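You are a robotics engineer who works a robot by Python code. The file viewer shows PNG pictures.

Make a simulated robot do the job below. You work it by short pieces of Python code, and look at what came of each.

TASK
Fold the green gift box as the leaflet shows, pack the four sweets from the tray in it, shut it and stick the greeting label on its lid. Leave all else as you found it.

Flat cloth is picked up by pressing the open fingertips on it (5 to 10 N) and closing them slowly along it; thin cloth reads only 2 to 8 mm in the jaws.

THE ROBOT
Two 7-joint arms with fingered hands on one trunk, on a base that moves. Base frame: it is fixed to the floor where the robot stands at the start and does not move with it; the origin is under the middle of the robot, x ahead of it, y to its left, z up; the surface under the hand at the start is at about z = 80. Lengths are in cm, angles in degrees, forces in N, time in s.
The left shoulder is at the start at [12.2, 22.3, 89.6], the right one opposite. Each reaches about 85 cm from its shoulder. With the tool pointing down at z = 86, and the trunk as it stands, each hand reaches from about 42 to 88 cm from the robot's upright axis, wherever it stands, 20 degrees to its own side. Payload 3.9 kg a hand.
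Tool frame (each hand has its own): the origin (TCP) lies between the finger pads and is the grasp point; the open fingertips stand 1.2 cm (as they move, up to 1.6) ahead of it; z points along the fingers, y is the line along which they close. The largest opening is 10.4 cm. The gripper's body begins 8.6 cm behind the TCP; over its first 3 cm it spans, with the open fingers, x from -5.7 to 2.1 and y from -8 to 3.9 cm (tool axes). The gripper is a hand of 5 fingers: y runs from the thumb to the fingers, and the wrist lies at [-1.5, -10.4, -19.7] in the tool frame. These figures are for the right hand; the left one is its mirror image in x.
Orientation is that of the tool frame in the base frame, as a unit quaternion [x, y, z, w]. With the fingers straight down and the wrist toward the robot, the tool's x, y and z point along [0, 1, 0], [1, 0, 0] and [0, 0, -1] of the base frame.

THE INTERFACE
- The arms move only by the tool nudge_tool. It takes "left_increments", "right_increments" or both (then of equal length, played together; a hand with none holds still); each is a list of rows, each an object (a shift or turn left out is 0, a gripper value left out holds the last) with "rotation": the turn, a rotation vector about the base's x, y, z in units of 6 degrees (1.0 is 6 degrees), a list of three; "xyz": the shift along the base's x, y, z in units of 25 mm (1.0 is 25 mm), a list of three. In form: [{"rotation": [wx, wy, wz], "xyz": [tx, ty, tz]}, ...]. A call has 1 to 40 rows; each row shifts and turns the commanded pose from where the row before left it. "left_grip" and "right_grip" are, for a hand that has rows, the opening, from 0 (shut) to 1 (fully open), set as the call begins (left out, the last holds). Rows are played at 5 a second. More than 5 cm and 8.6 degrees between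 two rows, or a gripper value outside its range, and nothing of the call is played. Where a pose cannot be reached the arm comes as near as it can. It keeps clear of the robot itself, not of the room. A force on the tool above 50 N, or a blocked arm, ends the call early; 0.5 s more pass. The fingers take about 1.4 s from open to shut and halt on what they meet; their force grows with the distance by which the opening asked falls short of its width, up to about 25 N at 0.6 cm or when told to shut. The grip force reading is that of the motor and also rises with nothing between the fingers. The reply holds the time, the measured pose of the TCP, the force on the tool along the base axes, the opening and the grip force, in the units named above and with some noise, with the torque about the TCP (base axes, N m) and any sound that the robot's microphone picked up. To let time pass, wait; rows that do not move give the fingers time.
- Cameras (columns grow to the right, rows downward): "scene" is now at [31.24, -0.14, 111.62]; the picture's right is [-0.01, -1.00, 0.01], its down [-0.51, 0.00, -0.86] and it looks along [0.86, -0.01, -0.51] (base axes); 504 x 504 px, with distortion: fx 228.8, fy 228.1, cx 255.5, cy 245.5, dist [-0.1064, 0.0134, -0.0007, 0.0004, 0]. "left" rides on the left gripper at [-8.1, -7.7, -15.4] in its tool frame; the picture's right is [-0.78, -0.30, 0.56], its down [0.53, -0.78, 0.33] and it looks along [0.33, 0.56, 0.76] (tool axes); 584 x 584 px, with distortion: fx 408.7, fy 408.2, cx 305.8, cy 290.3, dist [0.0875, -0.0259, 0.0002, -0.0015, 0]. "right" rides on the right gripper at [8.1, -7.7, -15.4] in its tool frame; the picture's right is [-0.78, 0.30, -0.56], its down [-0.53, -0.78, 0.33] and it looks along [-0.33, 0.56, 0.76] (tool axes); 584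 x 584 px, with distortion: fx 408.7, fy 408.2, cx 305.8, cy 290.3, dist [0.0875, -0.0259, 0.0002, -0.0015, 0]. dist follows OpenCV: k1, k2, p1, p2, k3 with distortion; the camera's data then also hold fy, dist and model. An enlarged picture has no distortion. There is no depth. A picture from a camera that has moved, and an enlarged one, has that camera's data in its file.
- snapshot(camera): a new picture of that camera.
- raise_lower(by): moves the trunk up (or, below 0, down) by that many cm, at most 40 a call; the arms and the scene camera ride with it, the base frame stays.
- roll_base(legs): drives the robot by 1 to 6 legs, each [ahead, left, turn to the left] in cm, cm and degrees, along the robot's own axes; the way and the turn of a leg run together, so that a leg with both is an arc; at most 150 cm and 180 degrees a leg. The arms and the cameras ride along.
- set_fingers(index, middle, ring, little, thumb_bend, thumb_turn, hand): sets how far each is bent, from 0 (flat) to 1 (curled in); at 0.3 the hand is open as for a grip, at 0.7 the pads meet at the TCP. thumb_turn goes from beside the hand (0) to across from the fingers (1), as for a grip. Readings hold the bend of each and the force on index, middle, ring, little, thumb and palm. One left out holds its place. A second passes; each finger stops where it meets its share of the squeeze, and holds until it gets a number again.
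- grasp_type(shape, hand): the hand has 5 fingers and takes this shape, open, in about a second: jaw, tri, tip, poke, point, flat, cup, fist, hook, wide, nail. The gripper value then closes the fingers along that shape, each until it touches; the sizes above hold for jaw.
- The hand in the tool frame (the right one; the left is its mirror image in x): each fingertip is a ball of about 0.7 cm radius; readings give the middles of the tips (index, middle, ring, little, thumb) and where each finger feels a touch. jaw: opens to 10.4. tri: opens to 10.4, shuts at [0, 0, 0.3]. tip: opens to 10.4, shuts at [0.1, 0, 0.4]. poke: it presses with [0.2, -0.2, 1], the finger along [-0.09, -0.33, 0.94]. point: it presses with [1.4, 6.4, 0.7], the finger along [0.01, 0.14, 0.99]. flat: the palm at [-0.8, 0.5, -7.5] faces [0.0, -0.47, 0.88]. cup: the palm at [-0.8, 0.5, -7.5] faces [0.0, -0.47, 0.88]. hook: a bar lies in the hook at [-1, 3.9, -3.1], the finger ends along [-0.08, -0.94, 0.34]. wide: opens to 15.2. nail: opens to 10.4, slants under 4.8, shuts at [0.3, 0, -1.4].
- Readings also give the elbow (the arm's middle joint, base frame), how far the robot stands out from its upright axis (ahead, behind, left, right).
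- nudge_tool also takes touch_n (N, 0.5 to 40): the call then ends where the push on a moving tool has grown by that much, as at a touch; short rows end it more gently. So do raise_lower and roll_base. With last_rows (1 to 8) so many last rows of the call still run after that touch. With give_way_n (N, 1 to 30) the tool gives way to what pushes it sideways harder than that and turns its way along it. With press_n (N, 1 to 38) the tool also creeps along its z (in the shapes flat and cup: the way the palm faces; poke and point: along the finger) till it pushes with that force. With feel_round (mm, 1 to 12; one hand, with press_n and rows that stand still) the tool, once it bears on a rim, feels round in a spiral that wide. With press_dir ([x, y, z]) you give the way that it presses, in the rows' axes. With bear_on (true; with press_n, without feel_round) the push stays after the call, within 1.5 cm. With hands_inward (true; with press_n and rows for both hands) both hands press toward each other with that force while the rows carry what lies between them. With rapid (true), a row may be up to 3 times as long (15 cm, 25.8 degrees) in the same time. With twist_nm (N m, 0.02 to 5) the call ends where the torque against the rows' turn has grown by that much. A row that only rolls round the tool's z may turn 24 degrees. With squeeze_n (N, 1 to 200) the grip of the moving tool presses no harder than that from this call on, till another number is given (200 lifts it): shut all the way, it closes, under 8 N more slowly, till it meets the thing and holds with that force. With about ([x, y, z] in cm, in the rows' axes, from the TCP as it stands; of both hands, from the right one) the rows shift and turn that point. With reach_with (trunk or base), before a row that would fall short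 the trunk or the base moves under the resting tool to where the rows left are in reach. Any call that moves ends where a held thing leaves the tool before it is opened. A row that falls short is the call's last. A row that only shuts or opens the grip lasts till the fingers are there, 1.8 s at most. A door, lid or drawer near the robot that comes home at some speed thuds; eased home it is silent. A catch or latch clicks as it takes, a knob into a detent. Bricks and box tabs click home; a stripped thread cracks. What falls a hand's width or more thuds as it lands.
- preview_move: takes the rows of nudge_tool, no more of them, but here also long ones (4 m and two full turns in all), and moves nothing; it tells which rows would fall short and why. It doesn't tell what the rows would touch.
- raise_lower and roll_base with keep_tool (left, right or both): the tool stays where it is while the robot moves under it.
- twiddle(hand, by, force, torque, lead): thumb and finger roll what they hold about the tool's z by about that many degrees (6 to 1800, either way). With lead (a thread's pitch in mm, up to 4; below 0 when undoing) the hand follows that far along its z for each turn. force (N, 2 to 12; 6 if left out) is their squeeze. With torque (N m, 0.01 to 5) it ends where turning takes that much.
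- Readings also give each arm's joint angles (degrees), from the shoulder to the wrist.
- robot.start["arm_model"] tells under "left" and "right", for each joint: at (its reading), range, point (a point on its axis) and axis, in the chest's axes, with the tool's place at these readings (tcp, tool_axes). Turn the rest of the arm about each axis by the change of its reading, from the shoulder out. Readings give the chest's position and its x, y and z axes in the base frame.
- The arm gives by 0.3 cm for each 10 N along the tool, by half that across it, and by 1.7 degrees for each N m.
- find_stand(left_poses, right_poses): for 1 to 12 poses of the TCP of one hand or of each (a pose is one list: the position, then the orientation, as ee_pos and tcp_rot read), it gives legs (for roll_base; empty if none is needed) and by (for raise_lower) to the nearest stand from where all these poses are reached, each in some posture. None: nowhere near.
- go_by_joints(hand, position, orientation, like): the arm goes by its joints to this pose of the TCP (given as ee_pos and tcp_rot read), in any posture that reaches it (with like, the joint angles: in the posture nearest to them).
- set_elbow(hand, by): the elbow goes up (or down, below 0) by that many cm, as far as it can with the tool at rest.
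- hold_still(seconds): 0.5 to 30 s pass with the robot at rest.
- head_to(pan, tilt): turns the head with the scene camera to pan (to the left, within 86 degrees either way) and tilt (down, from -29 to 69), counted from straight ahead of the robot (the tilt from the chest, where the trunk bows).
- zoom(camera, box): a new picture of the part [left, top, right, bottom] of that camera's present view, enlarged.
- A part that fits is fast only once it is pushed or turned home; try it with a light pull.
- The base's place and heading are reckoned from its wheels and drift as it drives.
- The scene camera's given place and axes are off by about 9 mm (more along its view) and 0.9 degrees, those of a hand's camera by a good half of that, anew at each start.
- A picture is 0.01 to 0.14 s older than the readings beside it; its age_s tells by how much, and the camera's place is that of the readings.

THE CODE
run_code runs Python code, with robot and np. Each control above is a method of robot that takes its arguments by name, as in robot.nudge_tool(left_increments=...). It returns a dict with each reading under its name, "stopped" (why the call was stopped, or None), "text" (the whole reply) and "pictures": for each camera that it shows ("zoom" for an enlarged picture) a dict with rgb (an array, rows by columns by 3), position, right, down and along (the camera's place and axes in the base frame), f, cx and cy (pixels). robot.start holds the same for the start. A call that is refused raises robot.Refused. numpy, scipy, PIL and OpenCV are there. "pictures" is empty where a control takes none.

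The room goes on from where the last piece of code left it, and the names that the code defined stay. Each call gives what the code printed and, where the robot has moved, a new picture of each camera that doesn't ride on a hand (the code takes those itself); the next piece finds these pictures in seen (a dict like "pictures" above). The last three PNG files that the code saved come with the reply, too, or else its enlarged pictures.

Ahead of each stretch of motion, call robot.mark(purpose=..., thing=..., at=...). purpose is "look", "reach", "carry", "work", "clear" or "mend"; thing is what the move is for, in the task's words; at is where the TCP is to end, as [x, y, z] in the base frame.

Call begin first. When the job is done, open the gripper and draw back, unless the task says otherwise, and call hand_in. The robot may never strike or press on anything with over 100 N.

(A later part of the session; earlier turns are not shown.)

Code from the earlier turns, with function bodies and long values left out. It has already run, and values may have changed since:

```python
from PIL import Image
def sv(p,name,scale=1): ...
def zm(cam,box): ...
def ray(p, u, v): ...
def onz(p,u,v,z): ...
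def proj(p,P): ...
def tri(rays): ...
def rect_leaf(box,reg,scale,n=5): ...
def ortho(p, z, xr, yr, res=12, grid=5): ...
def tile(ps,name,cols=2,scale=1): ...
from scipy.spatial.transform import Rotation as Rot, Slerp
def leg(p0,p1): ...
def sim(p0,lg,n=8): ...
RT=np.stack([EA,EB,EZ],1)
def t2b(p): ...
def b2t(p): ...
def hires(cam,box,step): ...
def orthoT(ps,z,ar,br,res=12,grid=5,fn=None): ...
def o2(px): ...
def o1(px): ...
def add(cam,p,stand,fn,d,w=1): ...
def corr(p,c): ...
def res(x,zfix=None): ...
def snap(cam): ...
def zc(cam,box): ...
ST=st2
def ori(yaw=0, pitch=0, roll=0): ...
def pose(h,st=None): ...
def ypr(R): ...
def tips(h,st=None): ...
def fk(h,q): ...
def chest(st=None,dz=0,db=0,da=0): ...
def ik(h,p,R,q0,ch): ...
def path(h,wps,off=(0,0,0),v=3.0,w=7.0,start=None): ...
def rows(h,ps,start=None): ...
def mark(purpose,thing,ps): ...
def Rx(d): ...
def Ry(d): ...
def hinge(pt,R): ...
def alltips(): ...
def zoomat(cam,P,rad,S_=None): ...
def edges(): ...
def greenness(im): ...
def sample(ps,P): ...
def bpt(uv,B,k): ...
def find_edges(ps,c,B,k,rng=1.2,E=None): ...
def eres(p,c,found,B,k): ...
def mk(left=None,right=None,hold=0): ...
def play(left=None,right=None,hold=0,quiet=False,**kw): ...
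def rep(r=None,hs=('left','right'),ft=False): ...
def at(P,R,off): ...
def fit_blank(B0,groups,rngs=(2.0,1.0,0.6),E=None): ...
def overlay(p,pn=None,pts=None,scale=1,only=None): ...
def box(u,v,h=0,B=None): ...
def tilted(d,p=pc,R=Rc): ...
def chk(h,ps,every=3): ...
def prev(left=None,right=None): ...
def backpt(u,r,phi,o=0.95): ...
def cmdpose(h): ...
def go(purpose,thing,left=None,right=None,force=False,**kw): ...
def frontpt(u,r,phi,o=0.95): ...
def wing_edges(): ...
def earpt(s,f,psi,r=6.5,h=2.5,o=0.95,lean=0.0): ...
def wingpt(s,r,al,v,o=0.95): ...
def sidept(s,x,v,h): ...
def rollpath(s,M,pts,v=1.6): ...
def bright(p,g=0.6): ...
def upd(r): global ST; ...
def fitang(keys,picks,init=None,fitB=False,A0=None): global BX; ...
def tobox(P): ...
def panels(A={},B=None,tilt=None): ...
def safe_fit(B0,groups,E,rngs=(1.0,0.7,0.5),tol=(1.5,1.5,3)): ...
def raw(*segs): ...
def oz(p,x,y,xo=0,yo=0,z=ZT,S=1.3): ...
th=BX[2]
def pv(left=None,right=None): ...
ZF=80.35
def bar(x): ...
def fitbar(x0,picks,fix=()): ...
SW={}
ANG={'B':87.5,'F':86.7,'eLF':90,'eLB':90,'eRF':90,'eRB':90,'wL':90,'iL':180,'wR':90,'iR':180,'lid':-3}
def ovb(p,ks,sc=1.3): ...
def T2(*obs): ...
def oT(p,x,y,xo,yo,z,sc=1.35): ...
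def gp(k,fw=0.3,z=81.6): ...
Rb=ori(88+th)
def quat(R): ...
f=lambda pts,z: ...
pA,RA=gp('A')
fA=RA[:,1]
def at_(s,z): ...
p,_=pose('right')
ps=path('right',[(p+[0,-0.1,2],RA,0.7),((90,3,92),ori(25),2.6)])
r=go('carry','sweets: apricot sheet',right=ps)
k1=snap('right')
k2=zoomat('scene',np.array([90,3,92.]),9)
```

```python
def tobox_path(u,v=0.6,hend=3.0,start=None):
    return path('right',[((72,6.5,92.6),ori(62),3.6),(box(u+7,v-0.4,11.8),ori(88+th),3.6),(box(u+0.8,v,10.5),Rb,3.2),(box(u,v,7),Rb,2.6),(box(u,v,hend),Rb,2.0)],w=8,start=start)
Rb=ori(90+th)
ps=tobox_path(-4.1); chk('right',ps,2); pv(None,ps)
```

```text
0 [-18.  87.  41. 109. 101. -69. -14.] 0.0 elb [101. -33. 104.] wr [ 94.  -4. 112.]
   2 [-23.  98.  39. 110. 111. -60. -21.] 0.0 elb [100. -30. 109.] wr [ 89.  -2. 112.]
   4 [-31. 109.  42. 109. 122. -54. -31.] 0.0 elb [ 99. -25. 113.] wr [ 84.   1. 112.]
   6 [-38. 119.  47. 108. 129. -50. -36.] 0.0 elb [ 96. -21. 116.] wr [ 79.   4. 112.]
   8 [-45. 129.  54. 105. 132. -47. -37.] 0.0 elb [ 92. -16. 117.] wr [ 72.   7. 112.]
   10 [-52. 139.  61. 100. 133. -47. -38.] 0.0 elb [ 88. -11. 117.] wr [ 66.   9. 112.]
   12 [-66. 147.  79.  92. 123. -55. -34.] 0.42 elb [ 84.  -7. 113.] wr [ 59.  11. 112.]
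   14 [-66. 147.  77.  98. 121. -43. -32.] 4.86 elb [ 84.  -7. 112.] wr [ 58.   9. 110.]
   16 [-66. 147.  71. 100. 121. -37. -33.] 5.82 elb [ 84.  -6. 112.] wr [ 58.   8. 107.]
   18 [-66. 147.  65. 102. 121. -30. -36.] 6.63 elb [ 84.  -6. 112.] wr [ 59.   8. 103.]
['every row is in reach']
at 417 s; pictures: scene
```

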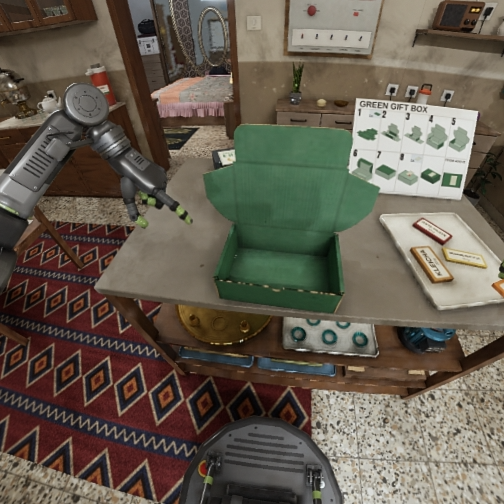

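```python
r=go('carry','sweets: apricot sheet',right=ps); print(r.get('right_touch'))
if not r['stopped'] and np.linalg.norm(pose('right')[0]-ps[-1][0])<0.8:
    r=go('carry','sweets: apricot sheet',right=path('right',[(box(-4.1,0.6,1.0),Rb,0.3)]),touch_n=2); print(tobox(pose('right')[0]),r.get('right_touch'))
k1=snap('right'); k2=zoomat('left',box(-4,0,2),10); tile([k1,bright(k2)],'a.png',scale=1.3)
```

```text
SOUND>> heard: thud, thud
t 418.8 stopped: stopped in row 1 (right hand): the held thing left the tool; the commanded pose is now the measured one
  right p [89.85  2.94 91.9 ] ypr [24.8  0.   0.2] F [ 0.1  0.2 -0.6] w 2.55 ff [0.0, 0.0, 0.0, 0.0, 0.0, 0.0] q [  9.  73.  25. 108.  88. -84. -11.]
   ['heard: thud, thud']
None
at 419 s; pictures: scene, a.png
```

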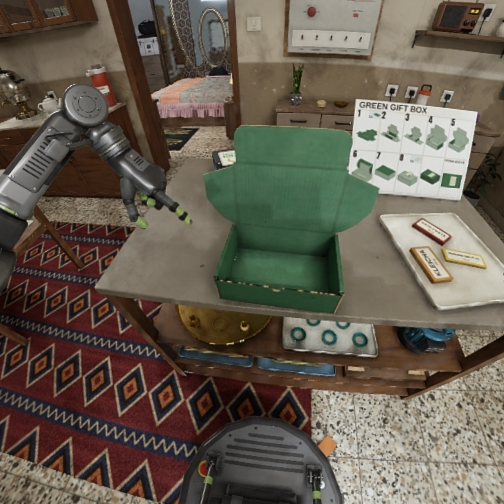

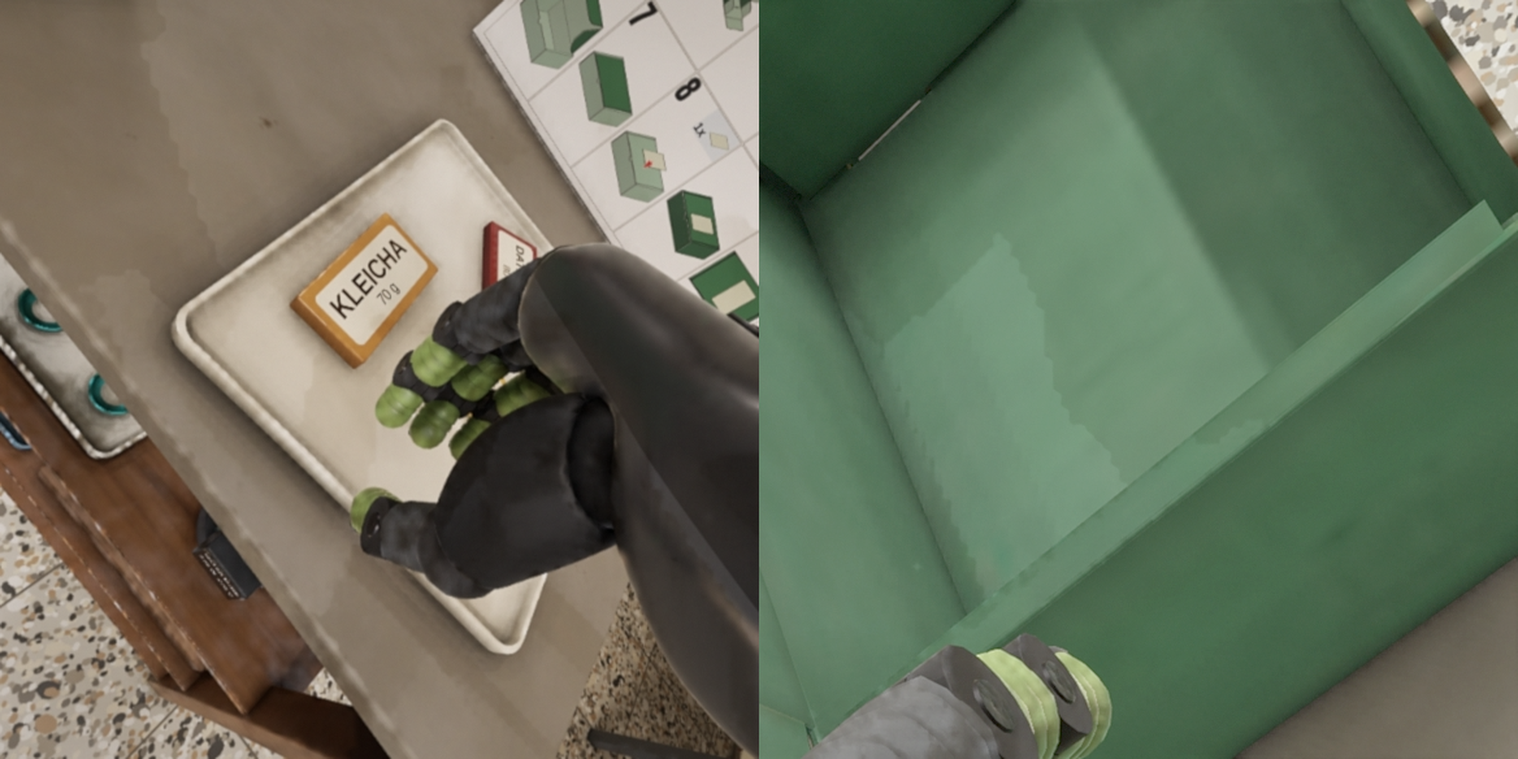

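```python
import inspect
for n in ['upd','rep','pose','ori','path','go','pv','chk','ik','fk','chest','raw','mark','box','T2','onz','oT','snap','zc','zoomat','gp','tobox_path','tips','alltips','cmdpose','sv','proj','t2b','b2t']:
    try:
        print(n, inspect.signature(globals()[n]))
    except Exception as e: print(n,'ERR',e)
p=robot.snapshot('scene')
print(p.keys())
print(p['text'])
```

```text
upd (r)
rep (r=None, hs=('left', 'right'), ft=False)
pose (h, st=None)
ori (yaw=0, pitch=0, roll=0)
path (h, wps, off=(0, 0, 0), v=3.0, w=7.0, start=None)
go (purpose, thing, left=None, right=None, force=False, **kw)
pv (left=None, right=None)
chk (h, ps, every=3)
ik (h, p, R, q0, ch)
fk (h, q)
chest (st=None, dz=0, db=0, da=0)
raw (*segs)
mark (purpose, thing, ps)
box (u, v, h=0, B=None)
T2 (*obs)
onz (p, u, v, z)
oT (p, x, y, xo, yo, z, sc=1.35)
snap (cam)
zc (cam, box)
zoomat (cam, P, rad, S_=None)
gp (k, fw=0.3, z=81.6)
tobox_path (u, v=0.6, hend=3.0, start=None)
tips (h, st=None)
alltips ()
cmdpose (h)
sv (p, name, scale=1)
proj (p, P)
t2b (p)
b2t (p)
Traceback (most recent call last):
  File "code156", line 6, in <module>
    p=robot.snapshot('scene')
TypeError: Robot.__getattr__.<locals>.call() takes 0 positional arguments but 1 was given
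at 419 s; pictures: none, as the robot has not moved
```

```python
p=snap('scene')
sv(p,'s.png',2)
z=zc('scene',[270,390,390,504])
sv(z,'z.png',1)
print(p['position'],p['along'])
rep()
```

```text
[ 73.31 -61.46 124.1 ] [ 0.08  0.69 -0.72]
t 418.8 stopped: stopped in row 1 (right hand): the held thing left the tool; the commanded pose is now the measured one
  left p [15.7  13.24 94.  ] ypr [-90.1 -13.4  -0.7] F [ 0.3  0.3 -0.7] w 7.37 ff [0.0, 0.0, 0.0, 0.1, 0.0, 0.0] q [  88.   46.  -54.   76.   98. -105.  -58.]
  right p [89.85  2.94 91.9 ] ypr [24.8  0.   0.2] F [ 0.1  0.2 -0.6] w 2.55 ff [0.0, 0.0, 0.0, 0.0, 0.0, 0.0] q [  9.  73.  25. 108.  88. -84. -11.]
   ['heard: thud, thud']
at 420 s; pictures: s.png, z.png
```

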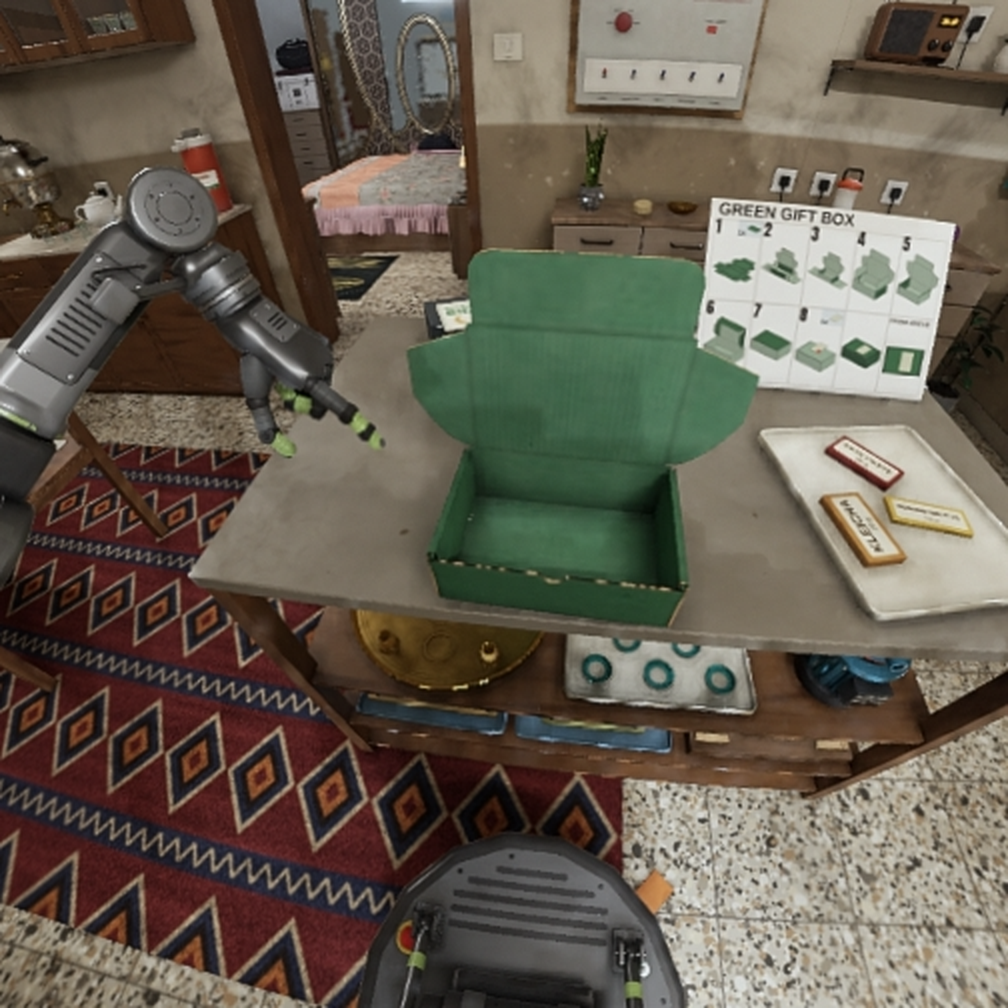

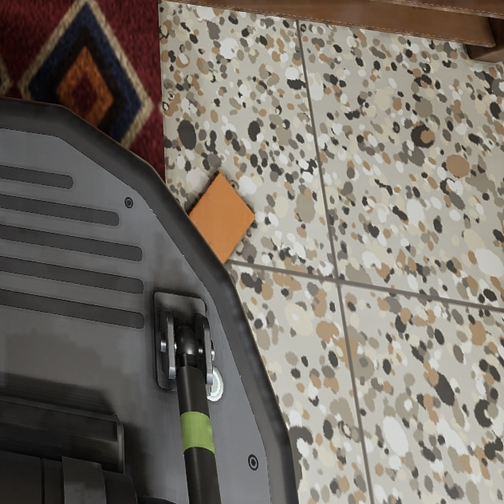

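```python
for px in [(219,172),(256,216),(226,262),(189,216)]:
    print(b2t(onz(z,px[0],px[1],1.1)).round(1), onz(z,px[0],px[1],1.1).round(1))
print(ST['text'])
print({k:ST[k] for k in ST if k not in('text','pictures')})
print(robot.start['arm_model']['right']['range'])
```

```text
[ 72.7 -14.9   1.1] [102.3 -61.7   1.1]
[ 76.8 -18.5   1.1] [105.4 -66.3   1.1]
[ 72.6 -23.1   1.1] [100.1 -69.6   1.1]
[ 68.5 -19.5   1.1] [ 97.1 -65.1   1.1]
t: 418.8
left_ee_pos: [54.59, -19.77, 94.0]
left_tcp_rot: [0.789, 0.603, -0.076, -0.089]
left_force: [0.4, 0.2, -0.7]
left_moment: [0.04, -0.01, -0.02]
left_gripper_width: 7.37
left_finger_force: 0.0
left_shape: fingers
left_bend: [0.0, 0.95, 0.95, 0.95, 0.86, 0.67]
left_finger forces: [0.0, 0.0, 0.0, 0.1, 0.0, 0.0]
left_fingertips: [[-1.14, 9.59, -2.34], [0.99, -1.15, -4.9], [2.41, -1.53, -5.53], [3.47, -1.37, -5.93], [-4.13, 1.29, -1.55]]
left_joint angles: [88.5, 46.1, -54.4, 75.8, 97.9, -105.2, -58.1]
left_elbow: [34.39, -37.19, 102.1]
right_ee_pos: [123.55, -48.92, 91.9]
right_tcp_rot: [-0.085, 0.996, 0.0, -0.002]
right_force: [0.2, 0.2, -0.6]
right_moment: [0.03, 0.02, 0.02]
right_gripper_width: 2.55
right_finger_force: 0.0
right_shape: jaw
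right_bend: [0.61, 0.6, 0.59, 0.62, 0.61, 1.0]
right_finger forces: [0.0, 0.0, 0.0, 0.0, 0.0, 0.0]
right_fingertips: [[0.57, 1.84, 0.38], [-1.01, 2.07, 0.42], [-2.83, 2.14, 0.01], [-4.25, 1.97, -1.3], [0.08, -1.84, 0.28]]
right_joint angles: [9.2, 72.9, 25.3, 108.4, 87.9, -83.5, -10.6]
right_elbow: [124.19, -83.41, 96.8]
right joints allow a turn about the tool's z of: [190.0, -80.0]
trunk travel left (down, up): [-17.9, 21.3]
robot x, y, heading: [70.02, -76.73, 75.4]
stands out: [58.2, 43.5, 52.3, 60.5]
chest position: [70.19, -77.34, 106.35]
chest axes: [[0.2491, 0.9581, -0.1412], [-0.9678, 0.2517, 0.0008], [0.0363, 0.1364, 0.99]]
head pan, tilt: [6.0, 38.0]
heard: thud, thud
stopped in row 1 (right hand): the held thing left the tool; the commanded pose is now the measured one
{'stopped': 'stopped in row 1 (right hand): the held thing left the tool; the commanded pose is now the measured one', 't': 418.8, 'left_ee_pos': [54.59, -19.77, 94.0], 'left_tcp_rot': [0.789, 0.603, -0.076, -0.089], 'left_force': [0.4, 0.2, -0.7], 'left_moment': [0.04, -0.01, -0.02], 'left_gripper_width': 7.37, 'left_finger_force': 0.0, 'left_shape': 'fingers', 'left_bend': [0.0, 0.95, 0.95, 0.95, 0.86, 0.67], 'left_finger forces': [0.0, 0.0, 0.0, 0.1, 0.0, 0.0], 'left_fingertips': [[-1.14, 9.59, -2.34], [0.99, -1.15, -4.9], [2.41, -1.53, -5.53], [3.47, -1.37, -5.93], [-4.13, 1.29, -1.55]], 'left_joint angles': [88.5, 46.1, -54.4, 75.8, 97.9, -105.2, -58.1], 'left_elbow': [34.39, -37.19, 102.1], 'right_ee_pos': [123.55, -48.92, 91.9], 'right_tcp_rot': [-0.085, 0.996, 0.0, -0.002], 'right_force': [0.2, 0.2, -0.6], 'right_moment': [0.03, 0.02, 0.02], 'right_gripper_width': 2.55, 'right_finger_force': 0.0, 'right_shape': 'jaw', 'right_bend': [0.61, 0.6, 0.59, 0.62, 0.61, 1.0], 'right_finger forces':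 [0.0, 0.0, 0.0, 0.0, 0.0, 0.0], 'right_fingertips': [[0.57, 1.84, 0.38], [-1.01, 2.07, 0.42], [-2.83, 2.14, 0.01], [-4.25, 1.97, -1.3], [0.08, -1.84, 0.28]], 'right_joint angles': [9.2, 72.9, 25.3, 108.4, 87.9, -83.5, -10.6], 'right_elbow': [124.19, -83.41, 96.8], "right joints allow a turn about the tool's z of": [190.0, -80.0], 'trunk travel left (down, up)': [-17.9, 21.3], 'robot x, y, heading': [70.02, -76.73, 75.4], 'stands out': [58.2, 43.5, 52.3, 60.5], 'chest position': [70.19, -77.34, 106.35], 'chest axes': [[0.2491, 0.9581, -0.1412], [-0.9678, 0.2517, 0.0008], [0.0363, 0.1364, 0.99]], 'head pan, tilt': [6.0, 38.0], 'heard': 'thud, thud', 'stopped in row 1 (right hand)': 'the held thing left the tool; the commanded pose is now the measured one'}
[[-66.0, 170.0], [-23.0, 147.0], [-147.0, 147.0], [2.0, 144.0], [-164.0, 164.0], [-115.0, 115.0], [-172.0, 172.0]]
at 420 s; pictures: none, as the robot has not moved
```

```python
for zz in [1.2,3,6,10,15,25]:
  for yaw,pitch in [(50,0),(50,15),(50,30),(50,-20),(-40,0),(0,20),(140,0)]:
    R=ori(yaw,pitch); P=t2b([71,-21,zz])
    r=robot.find_stand(right_poses=[list(P)+list(quat(R))])
    print(zz,yaw,pitch,r['text'][:200].replace('\n',' | '))
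```

```text
1.2 50 0 legs: None | by: None
1.2 50 15 legs: None | by: None
1.2 50 30 legs: None | by: None
1.2 50 -20 legs: None | by: None
1.2 -40 0 legs: None | by: None
1.2 0 20 legs: None | by: None
1.2 140 0 legs: None | by: None
3 50 0 legs: None | by: None
3 50 15 legs: None | by: None
3 50 30 legs: None | by: None
3 50 -20 legs: None | by: None
3 -40 0 legs: None | by: None
3 0 20 legs: None | by: None
3 140 0 legs: None | by: None
6 50 0 legs: None | by: None
6 50 15 legs: None | by: None
6 50 30 legs: None | by: None
6 50 -20 legs: None | by: None
6 -40 0 legs: None | by: None
6 0 20 legs: None | by: None
6 140 0 legs: None | by: None
10 50 0 legs: None | by: None
10 50 15 legs: None | by: None
10 50 30 legs: None | by: None
10 50 -20 legs: None | by: None
10 -40 0 legs: None | by: None
10 0 20 legs: None | by: None
10 140 0 legs: None | by: None
15 50 0 legs: [] | by: -10.0
15 50 15 legs: None | by: None
15 50 30 legs: None | by: None
15 50 -20 legs: [] | by: -10.0
15 -40 0 legs: [[-7.5, 0.0, 0.0]] | by: -10.0
15 0 20 legs: None | by: None
15 140 0 legs: [[-7.5, -45.0, 0.0], [0.0, 0.0, 90.0]] | by: -10.0
25 50 0 legs: [] | by: -10.0
25 50 15 legs: [[-7.5, -7.5, 0.0]] | by: -10.0
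25 50 30 legs: [[-7.5, -7.5, 0.0]] | by: -10.0
25 50 -20 legs: [] | by: -10.0
25 -40 0 legs: [] | by: -10.0
25 0 20 legs: [[-7.5, 0.0, 0.0]] | by: -10.0
25 140 0 legs: [] | by: -10.0
at 420 s; pictures: scene
```

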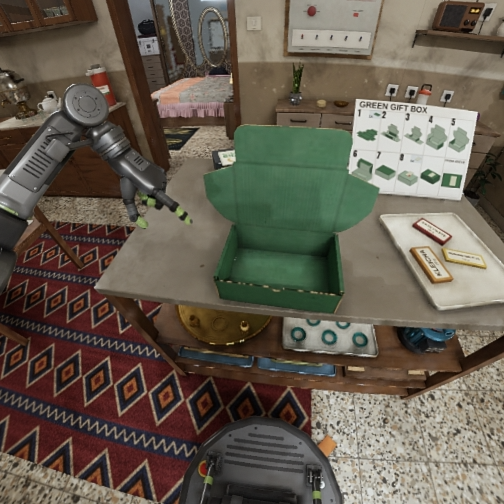

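```python
def prev_to(P,R,h='right'):
    p0,R0=pose(h)
    d=RT@(np.array(P)-p0)/2.5; rv=np.degrees(Rot.from_matrix(RT@R@R0.T@RT.T).as_rotvec())/6
    t=robot.preview_move(**{h+'_increments':[{'xyz':list(d),'rotation':list(rv)}]})['text']
    return [l for l in t.split('\n') if 'fingertips at' not in l]
print(b2t([70.02,-76.73,0]), np.degrees(np.arctan2(RT[1,1],RT[0,1])))
import time
for zz in [12,8,5,3,1.2]:
    for yaw,pitch in [(-55,-15),(-132,-15),(48,-15)]:
        t0=time.time()
        print(zz,yaw,pitch,prev_to([78,-18,zz],ori(yaw,pitch)),round(time.time()-t0,1))
```

```text
[ 45.34 -37.78   0.  ] 75.0
12 -55 -15 ['right hand would fall short: row 1 (row 1: the arm is stretched; short by 10.8 cm and 11.0 degrees; the last pose is in reach with the trunk moved by -15.0 cm; with reach_with the robot looks for a place from which the rows are in reach)'] 1.7
12 -132 -15 ['right hand would fall short: row 1 (row 1: the arm is stretched; short by 11.6 cm and 22.0 degrees; the last pose is in reach with the trunk moved by -15.0 cm; with reach_with the robot looks for a place from which the rows are in reach)'] 2.0
12 48 -15 ['right hand would fall short: row 1 (row 1: the arm is stretched; short by 13.2 cm and 4.0 degrees; the last pose is in reach with the trunk moved by -15.0 cm; with reach_with the robot looks for a place from which the rows are in reach)'] 1.4
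8 -55 -15 ['right hand would fall short: row 1 (row 1: the arm is stretched; short by 15.3 cm and 14.0 degrees; the last pose is in reach with the trunk moved by -15.0 cm; with reach_with the robot looks for a place from which the rows are in reach)'] 1.8
8 -132 -15 ['right hand would fall short: row 1 (row 1: the arm is stretched; short by 15.7 cm and 29.0 degrees; the last pose is in reach with the trunk moved by -15.0 cm; with reach_with the robot looks for a place from which the rows are in reach)'] 2.1
8 48 -15 ['right hand would fall short: row 1 (row 1: the arm is stretched; short by 17.7 cm and 6.0 degrees; the last pose is in reach with the trunk moved by -15.0 cm; with reach_with the robot looks for a place from which the rows are in reach)'] 1.7
5 -55 -15 ['right hand would fall short: row 1 (row 1: the arm is stretched; short by 18.4 cm and 17.0 degrees; the last pose is in reach with the trunk moved by -15.0 cm; with reach_with the robot looks for a place from which the rows are in reach)'] 2.0
5 -132 -15 ['right hand would fall short: row 1 (row 1: the arm is stretched; short by 18.8 cm and 33.0 degrees; the last pose is in reach with the trunk moved by -15.0 cm; with reach_with the robot looks for a place from which the rows are in reach)'] 2.2
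5 48 -15 ['right hand would fall short: row 1 (row 1: the arm is stretched; short by 21.2 cm and 7.0 degrees; the last pose is in reach with the trunk moved by -15.0 cm; with reach_with the robot looks for a place from which the rows are in reach)'] 1.8
3 -55 -15 ['right hand would fall short: row 1 (row 1: the arm is stretched; short by 20.7 cm and 18.0 degrees; the last pose is in reach with the trunk moved by -15.0 cm; with reach_with the robot looks for a place from which the rows are in reach)'] 1.9
3 -132 -15 ['right hand would fall short: row 1 (row 1: the arm is stretched; short by 21.1 cm and 36.0 degrees; the last pose is in reach with the trunk moved by -15.0 cm; with reach_with the robot looks for a place from which the rows are in reach)'] 2.1
3 48 -15 ['right hand would fall short: row 1 (row 1: the arm is stretched; short by 23.3 cm and 7.0 degrees; no clear posture reaches the last pose from here; with reach_with the robot looks for a place from which the rows are in reach)'] 2.4
1.2 -55 -15 ['right hand would fall short: row 1 (row 1: the arm is stretched; short by 22.7 cm and 20.0 degrees; no clear posture reaches the last pose from here; with reach_with the robot looks for a place from which the rows are in reach)'] 2.6
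1.2 -132 -15 ['right hand would fall short: row 1 (row 1: the arm is stretched; short by 23.0 cm and 38.0 degrees; no clear posture reaches the last pose from here; with reach_with the robot looks for a place from which the rows are in reach)'] 2.3
1.2 48 -15 ['right hand would fall short: row 1 (row 1: the arm is stretched; short by 25.3 cm and 7.0 degrees; no clear posture reaches the last pose from here; with reach_with the robot looks for a place from which the rows are in reach)'] 2.1
at 420 s; pictures: scene
```

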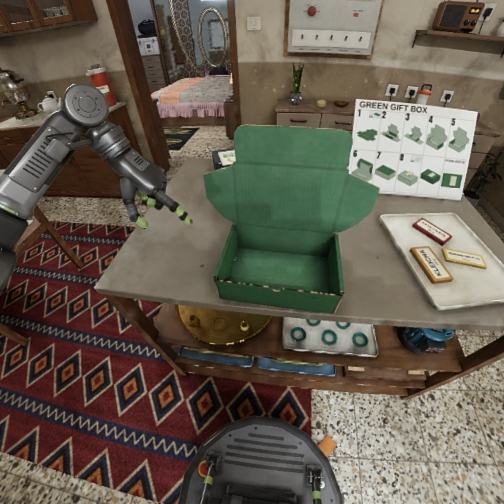

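```python
z1=zoomat('scene',box(0,0,4),16); z2=zoomat('scene',[88,22,81],17)
pr=snap('right'); pl=snap('left')
print(SW)
sv(z1,'a.png',1.8); sv(z2,'b.png',1.8); sv(pr,'c.png',1.5)
```

```text
{'K': array([ 83.3 ,  17.4 , 100.8 ,  10.85,   5.65,   1.3 ]), 'S': array([ 94.45,  20.15, -10.8 ,  11.08,   4.28,   0.76]), 'A': array([94.65, 10.9 , 11.5 ,  9.8 ,  5.35,  1.1 ]), 'D': array([ 89.45,  30.55, -51.  ,  10.  ,   5.37,   0.94])}
at 420 s; pictures: a.png, b.png, c.png
```

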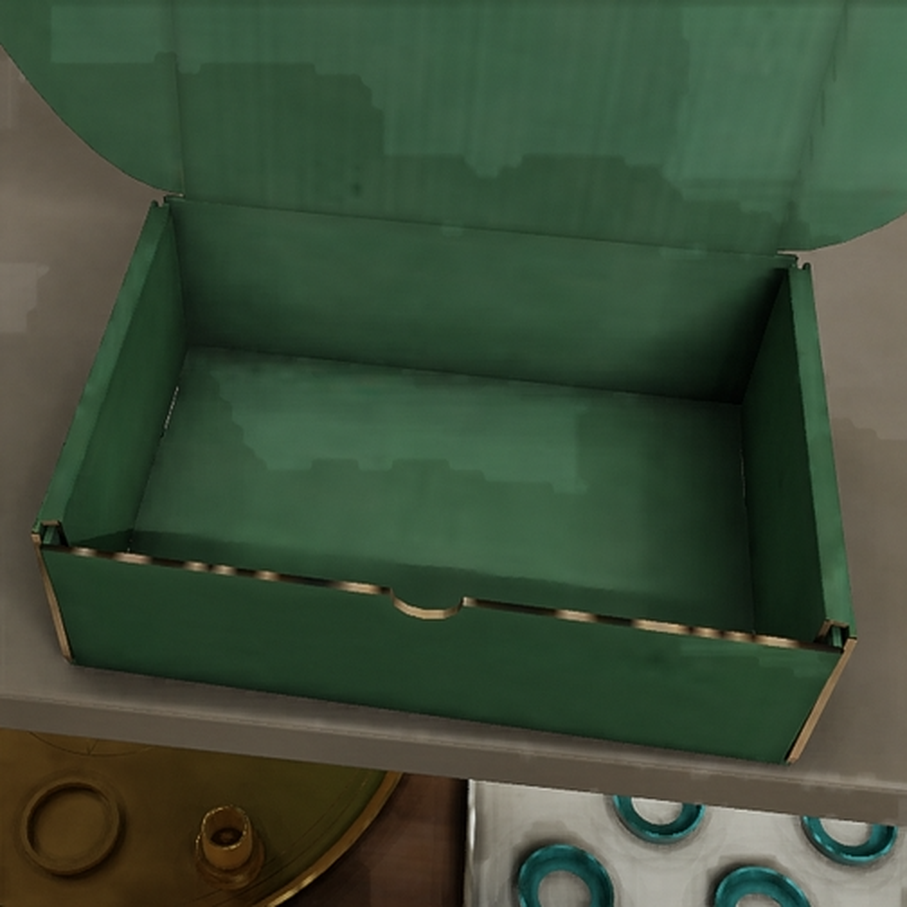

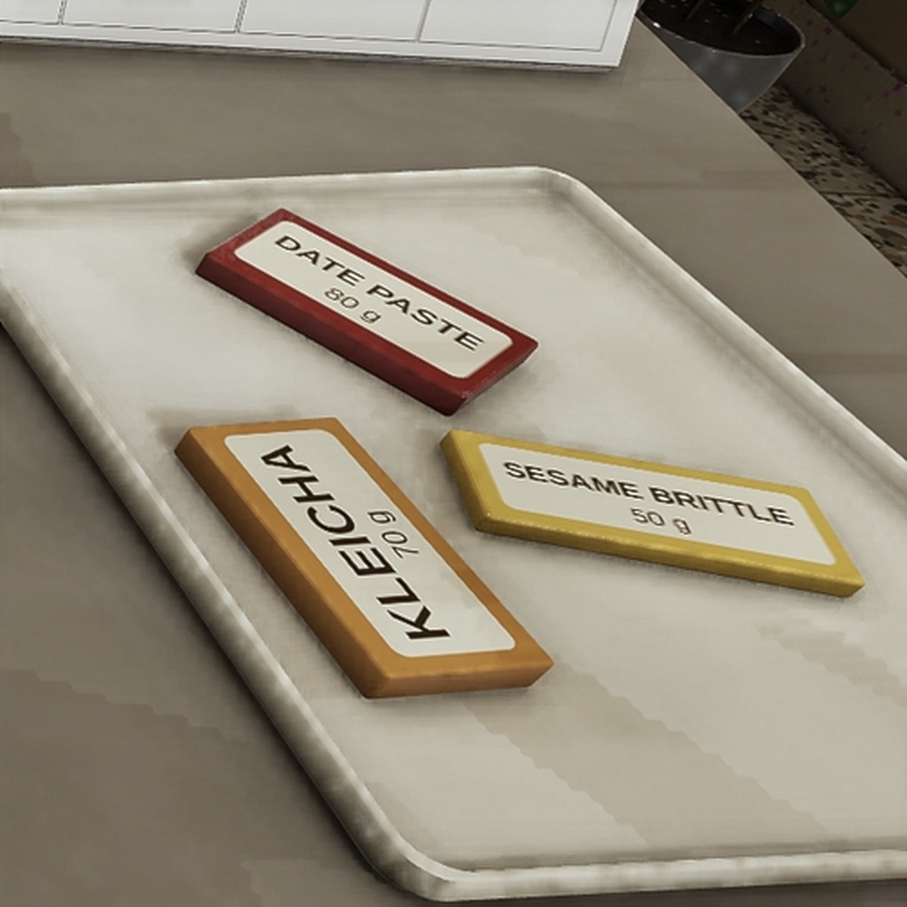

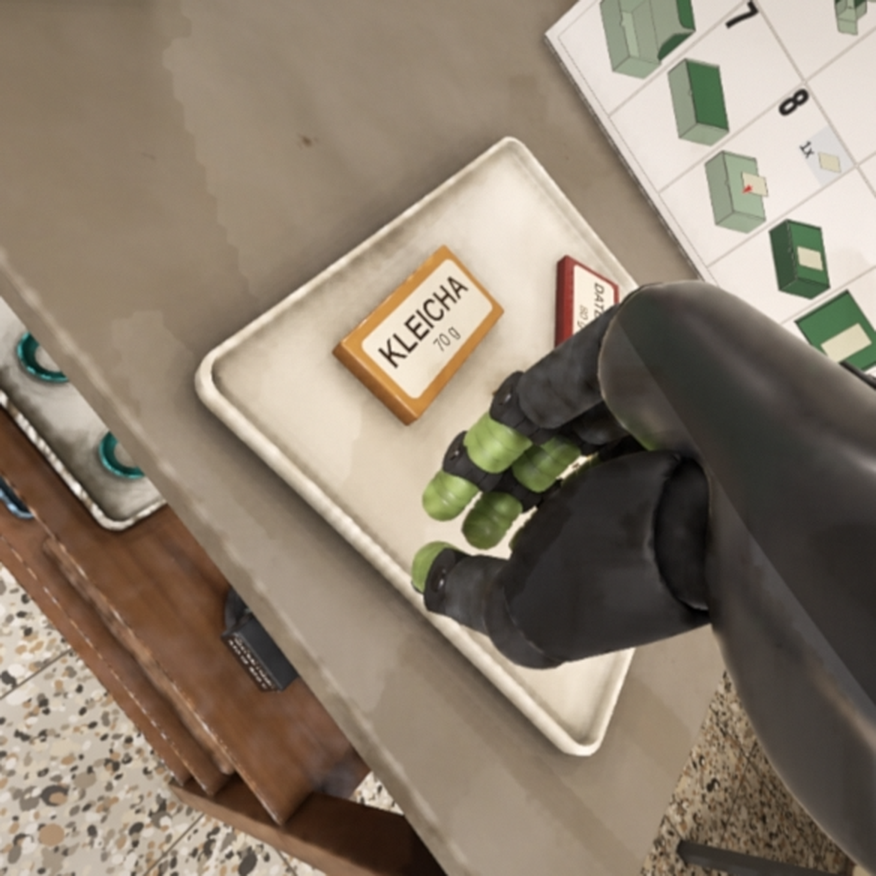

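```python
zk=zoomat('right',[83.3,17.4,81.5],9)
def pnb(k): 
    P=bar(SW[k]); return {k+'t':P[:4],k+'b':P[4:]}
print(ZF)
Image.fromarray(overlay(zk,pnb('K'),scale=1.7)).save('a.png'); sv(zk,'b.png',1.7)
pn={}
for k in 'KSD': pn.update(pnb(k))
Image.fromarray(overlay(z2,pn,scale=1.8)).save('c.png')
```

```text
80.35
at 420 s; pictures: a.png, b.png, c.png
```

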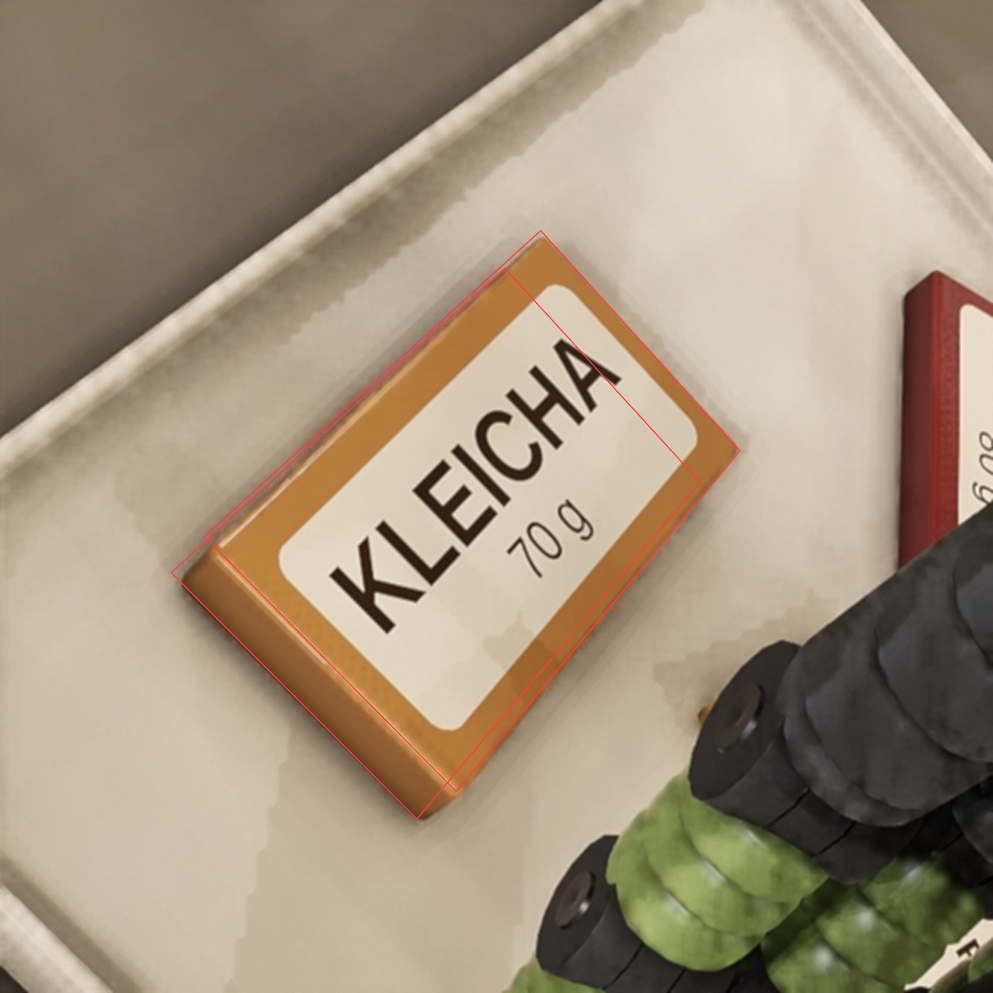

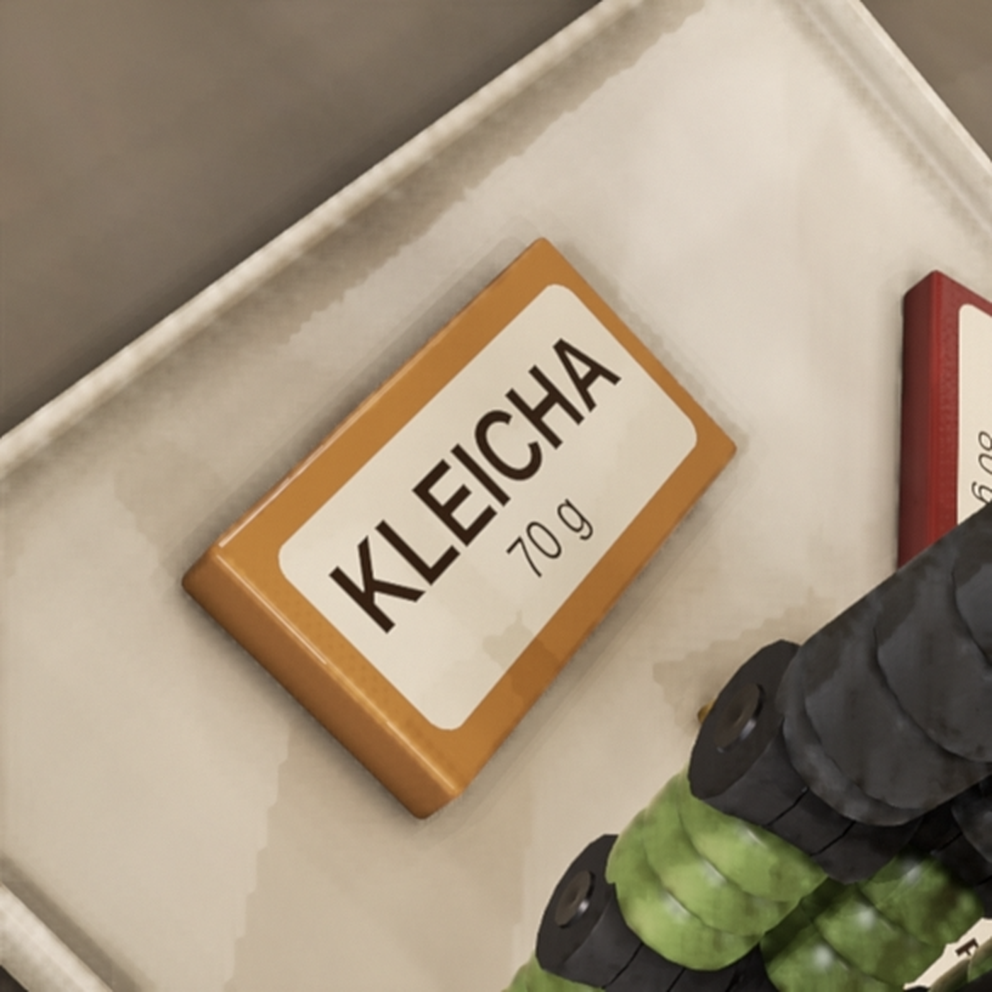

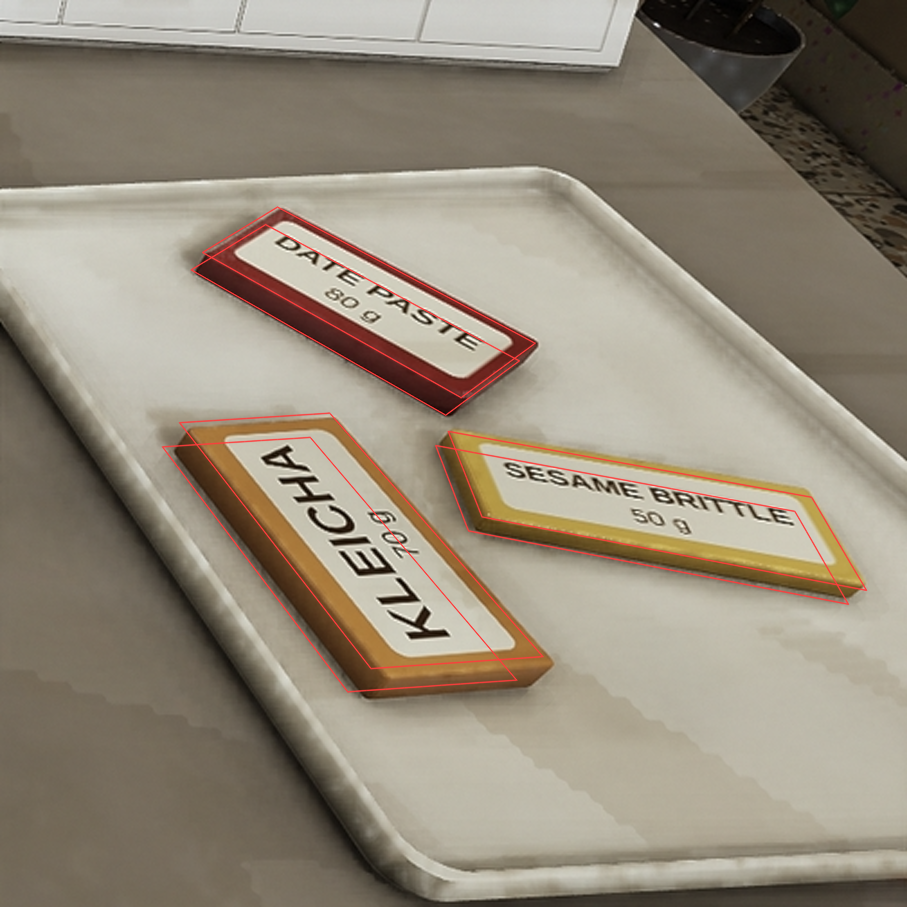

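```python
SW['K'][0]=83.5
P,R=gp('K',0.6,86)
mark('reach','kleicha sweet',P)
r=upd(robot.grasp_type(shape='tri',hand='right')); print(r['right_fingertips'],r['right_bend'])
XL=np.array(ST['left_fingertips'][0]); print(XL)
RL=ori(-10,-51)
Lp=path('left',[(box(-14,-6.3,14),ori(-30,-45),3.0),(box(-11.75,-6.3,9.6),RL,2.0)],off=XL,w=8)
Rp=path('right',[((85.5,13.5,89),ori(85),3.0),(P-[0,0,2],R,2.0)],w=8)
print(len(Lp),len(Rp)); pv(Lp,Rp); chk('left',Lp); chk('right',Rp)
p,Rr=Lp[-1]; print(p, p+np.array(ST['left_fingertips'])@Rr.T)
```

```text
[[0.81, 5.41, 0.43], [-0.83, 5.56, 0.53], [-2.36, -0.91, -5.21], [-3.62, -0.88, -5.76], [0.12, -5.83, 0.14]] [0.32, 0.33, 0.93, 0.94, 0.34, 0.98]
[-1.14  9.59 -2.34]
12 12
['every row is in reach']
   0 [ 98.  50. -70.  81. 105. -99. -49.] 0.0 elb [ -1. -12. 106.] wr [ 12.  13. 116.]
   3 [111.  52. -85.  95. 107. -97. -18.] 0.0 elb [ -1. -14. 110.] wr [ 17.   9. 119.]
   6 [124.  47. -98. 102. 113. -98.  11.] 0.0 elb [  0. -13. 116.] wr [ 24.   6. 120.]
   9 [ 130.   39. -107.  103.  121.  -97.   36.] 0.0 elb [  4. -12. 119.] wr [ 29.   5. 119.]
   11 [ 128.   36. -109.  102.  124.  -94.   50.] 0.0 elb [  6. -10. 118.] wr [ 31.   6. 116.]
   0 [ 15.  79.  14. 104.  96. -78. -19.] 0.0 elb [100. -31. 100.] wr [ 96.  -4. 111.]
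   3 [ 50.  66. -13.  88.  96. -93. -42.] 0.0 elb [ 98. -23.  96.] wr [ 97.   4. 110.]
   6 [  71.   58.  -36.   70.  101. -101.  -66.] 0.0 elb [ 95. -17.  98.] wr [ 97.  11. 109.]
   9 [  83.   51.  -55.   54.  106. -103.  -86.] 0.0 elb [ 92. -12. 101.] wr [ 95.  17. 106.]
   11 [  88.   45.  -69.   42.  111. -103.  -99.] 0.0 elb [ 90. -10. 102.] wr [ 94.  20. 104.]
[30.93 -2.72 95.83] [[ 33.41   4.82  89.85]
 [ 30.49   0.49  99.81]
 [ 29.13   0.98 100.5 ]
 [ 28.16   1.57 100.63]
 [ 35.34  -1.45  95.8 ]]
at 421 s; pictures: scene
```

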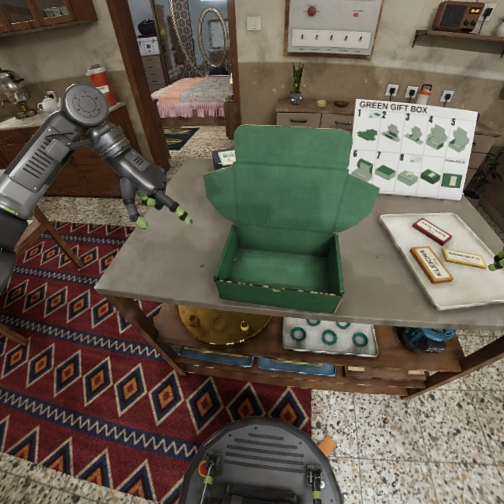

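```python
r=go('reach','kleicha sweet',Lp,Rp,right_grip=0.70)
print(tips('left').round(2)[0], tobox(tips('left')[0])); print(tips('right').round(2), r['right_fingertips'])
pr=zoomat('right',[83.5,17.4,81.5],10); pl=zoomat('left',box(-11.75,-6.3,8),5); ps=zoomat('scene',box(-11.75,-6.3,8),5)
pn={}
for k in 'KS': pn.update(pnb(k))
Image.fromarray(overlay(pr,pn,pts=tips('right'),scale=1.6)).save('a.png')
tile([overlay(pl,panels(ANG),pts=tips('left')[:1]),overlay(ps,panels(ANG),pts=tips('left')[:1])],'b.png',2,1.3)
```

```text
t 426.2 stopped: None
  left p [30.79 -2.67 95.61] ypr [-10.1 -51.1   0. ] F [-0.5  0.1  0.6] w 7.37 ff [0.0, 0.1, 0.0, 0.0, 0.1, 0.0] q [ 117.   38.  -95.  102.  117. -101.   56.]
  right p [83.59 16.75 83.78] ypr [100.8  -0.3  -0. ] F [-0.2  0.5 -0.5] w 7.56 ff [0.0, 0.1, 0.0, 0.0, 0.0, 0.0] q [  79.   42.  -44.   44.   93. -109.  -97.]
[33.29  4.85 89.62] [-11.88  -6.27   9.37]
[[79.44 15.15 83.3 ]
 [79.14 16.86 83.33]
 [83.85 19.32 89.2 ]
 [83.68 20.56 89.85]
 [87.95 17.56 83.52]] [[0.79, 4.38, 0.46], [-0.95, 4.36, 0.43], [-2.48, -0.76, -5.42], [-3.73, -0.83, -6.06], [0.02, -4.43, 0.29]]
at 426 s; pictures: scene, a.png, b.png
```

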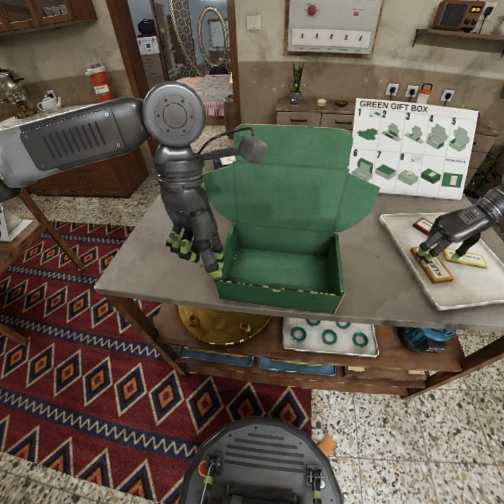

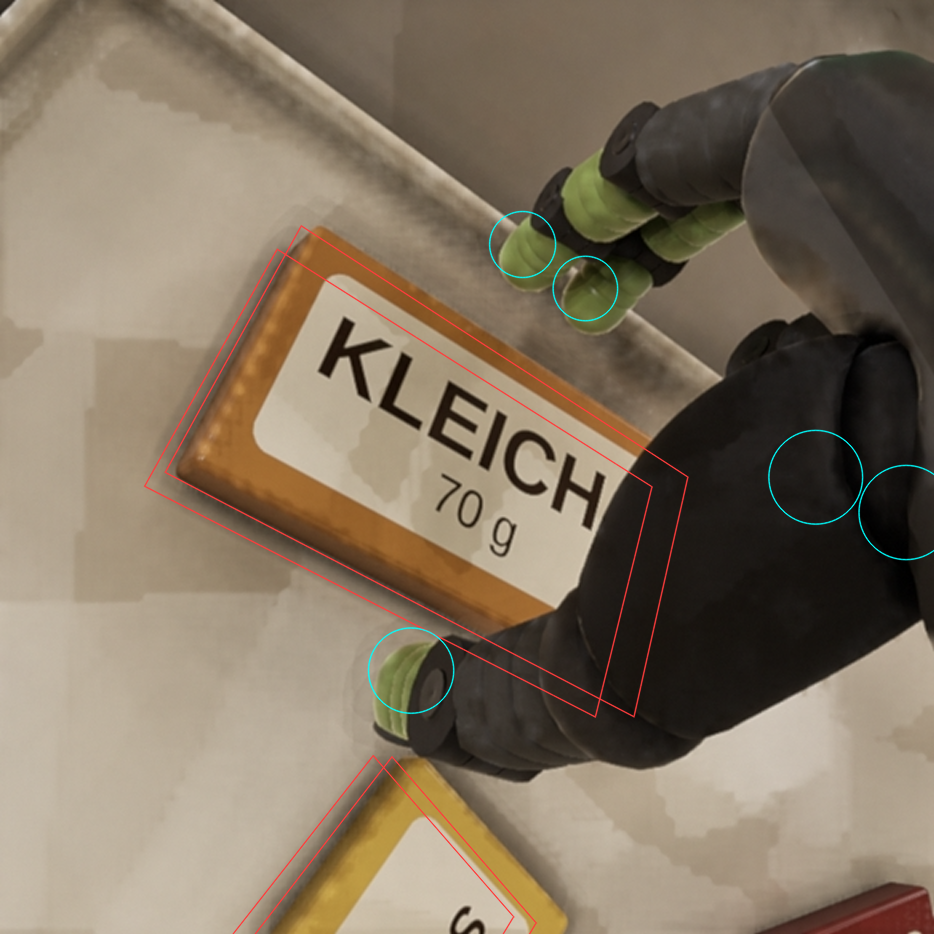

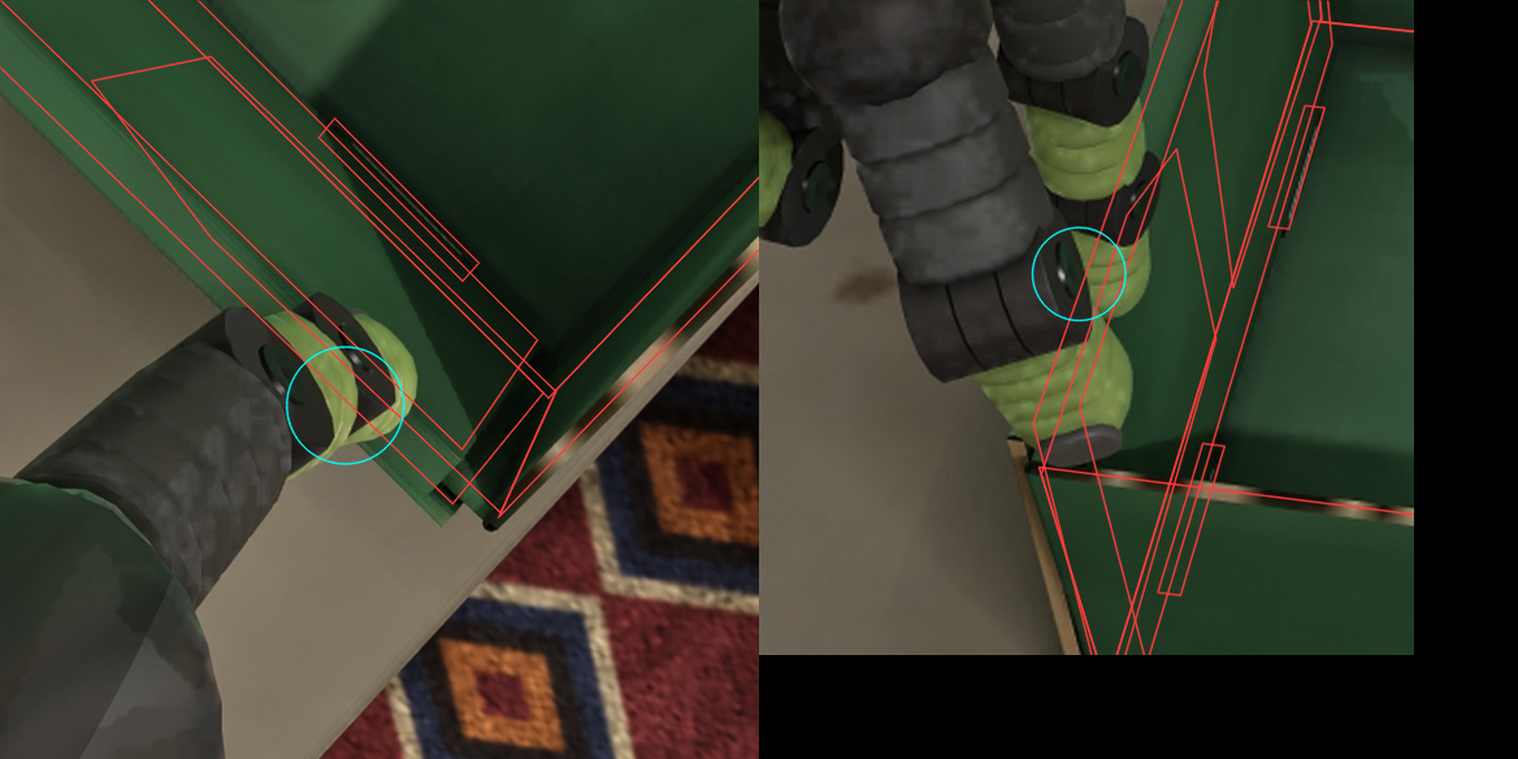

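```python
pl=zoomat('left',box(-11.75,-6.3,8.5),3.5)
Image.fromarray(overlay(dict(pl,rgb=bright(pl) if not isinstance(bright(pl),dict) else bright(pl)['rgb']),None,pts=tips('left')[:1],scale=1.7)).save('a.png')
print(ST['left_fingertips'])
```

```text
[[-1.14, 9.59, -2.34], [0.99, -1.15, -4.9], [2.41, -1.53, -5.53], [3.47, -1.37, -5.93], [-4.13, 1.29, -1.55]]
at 426 s; pictures: a.png
```

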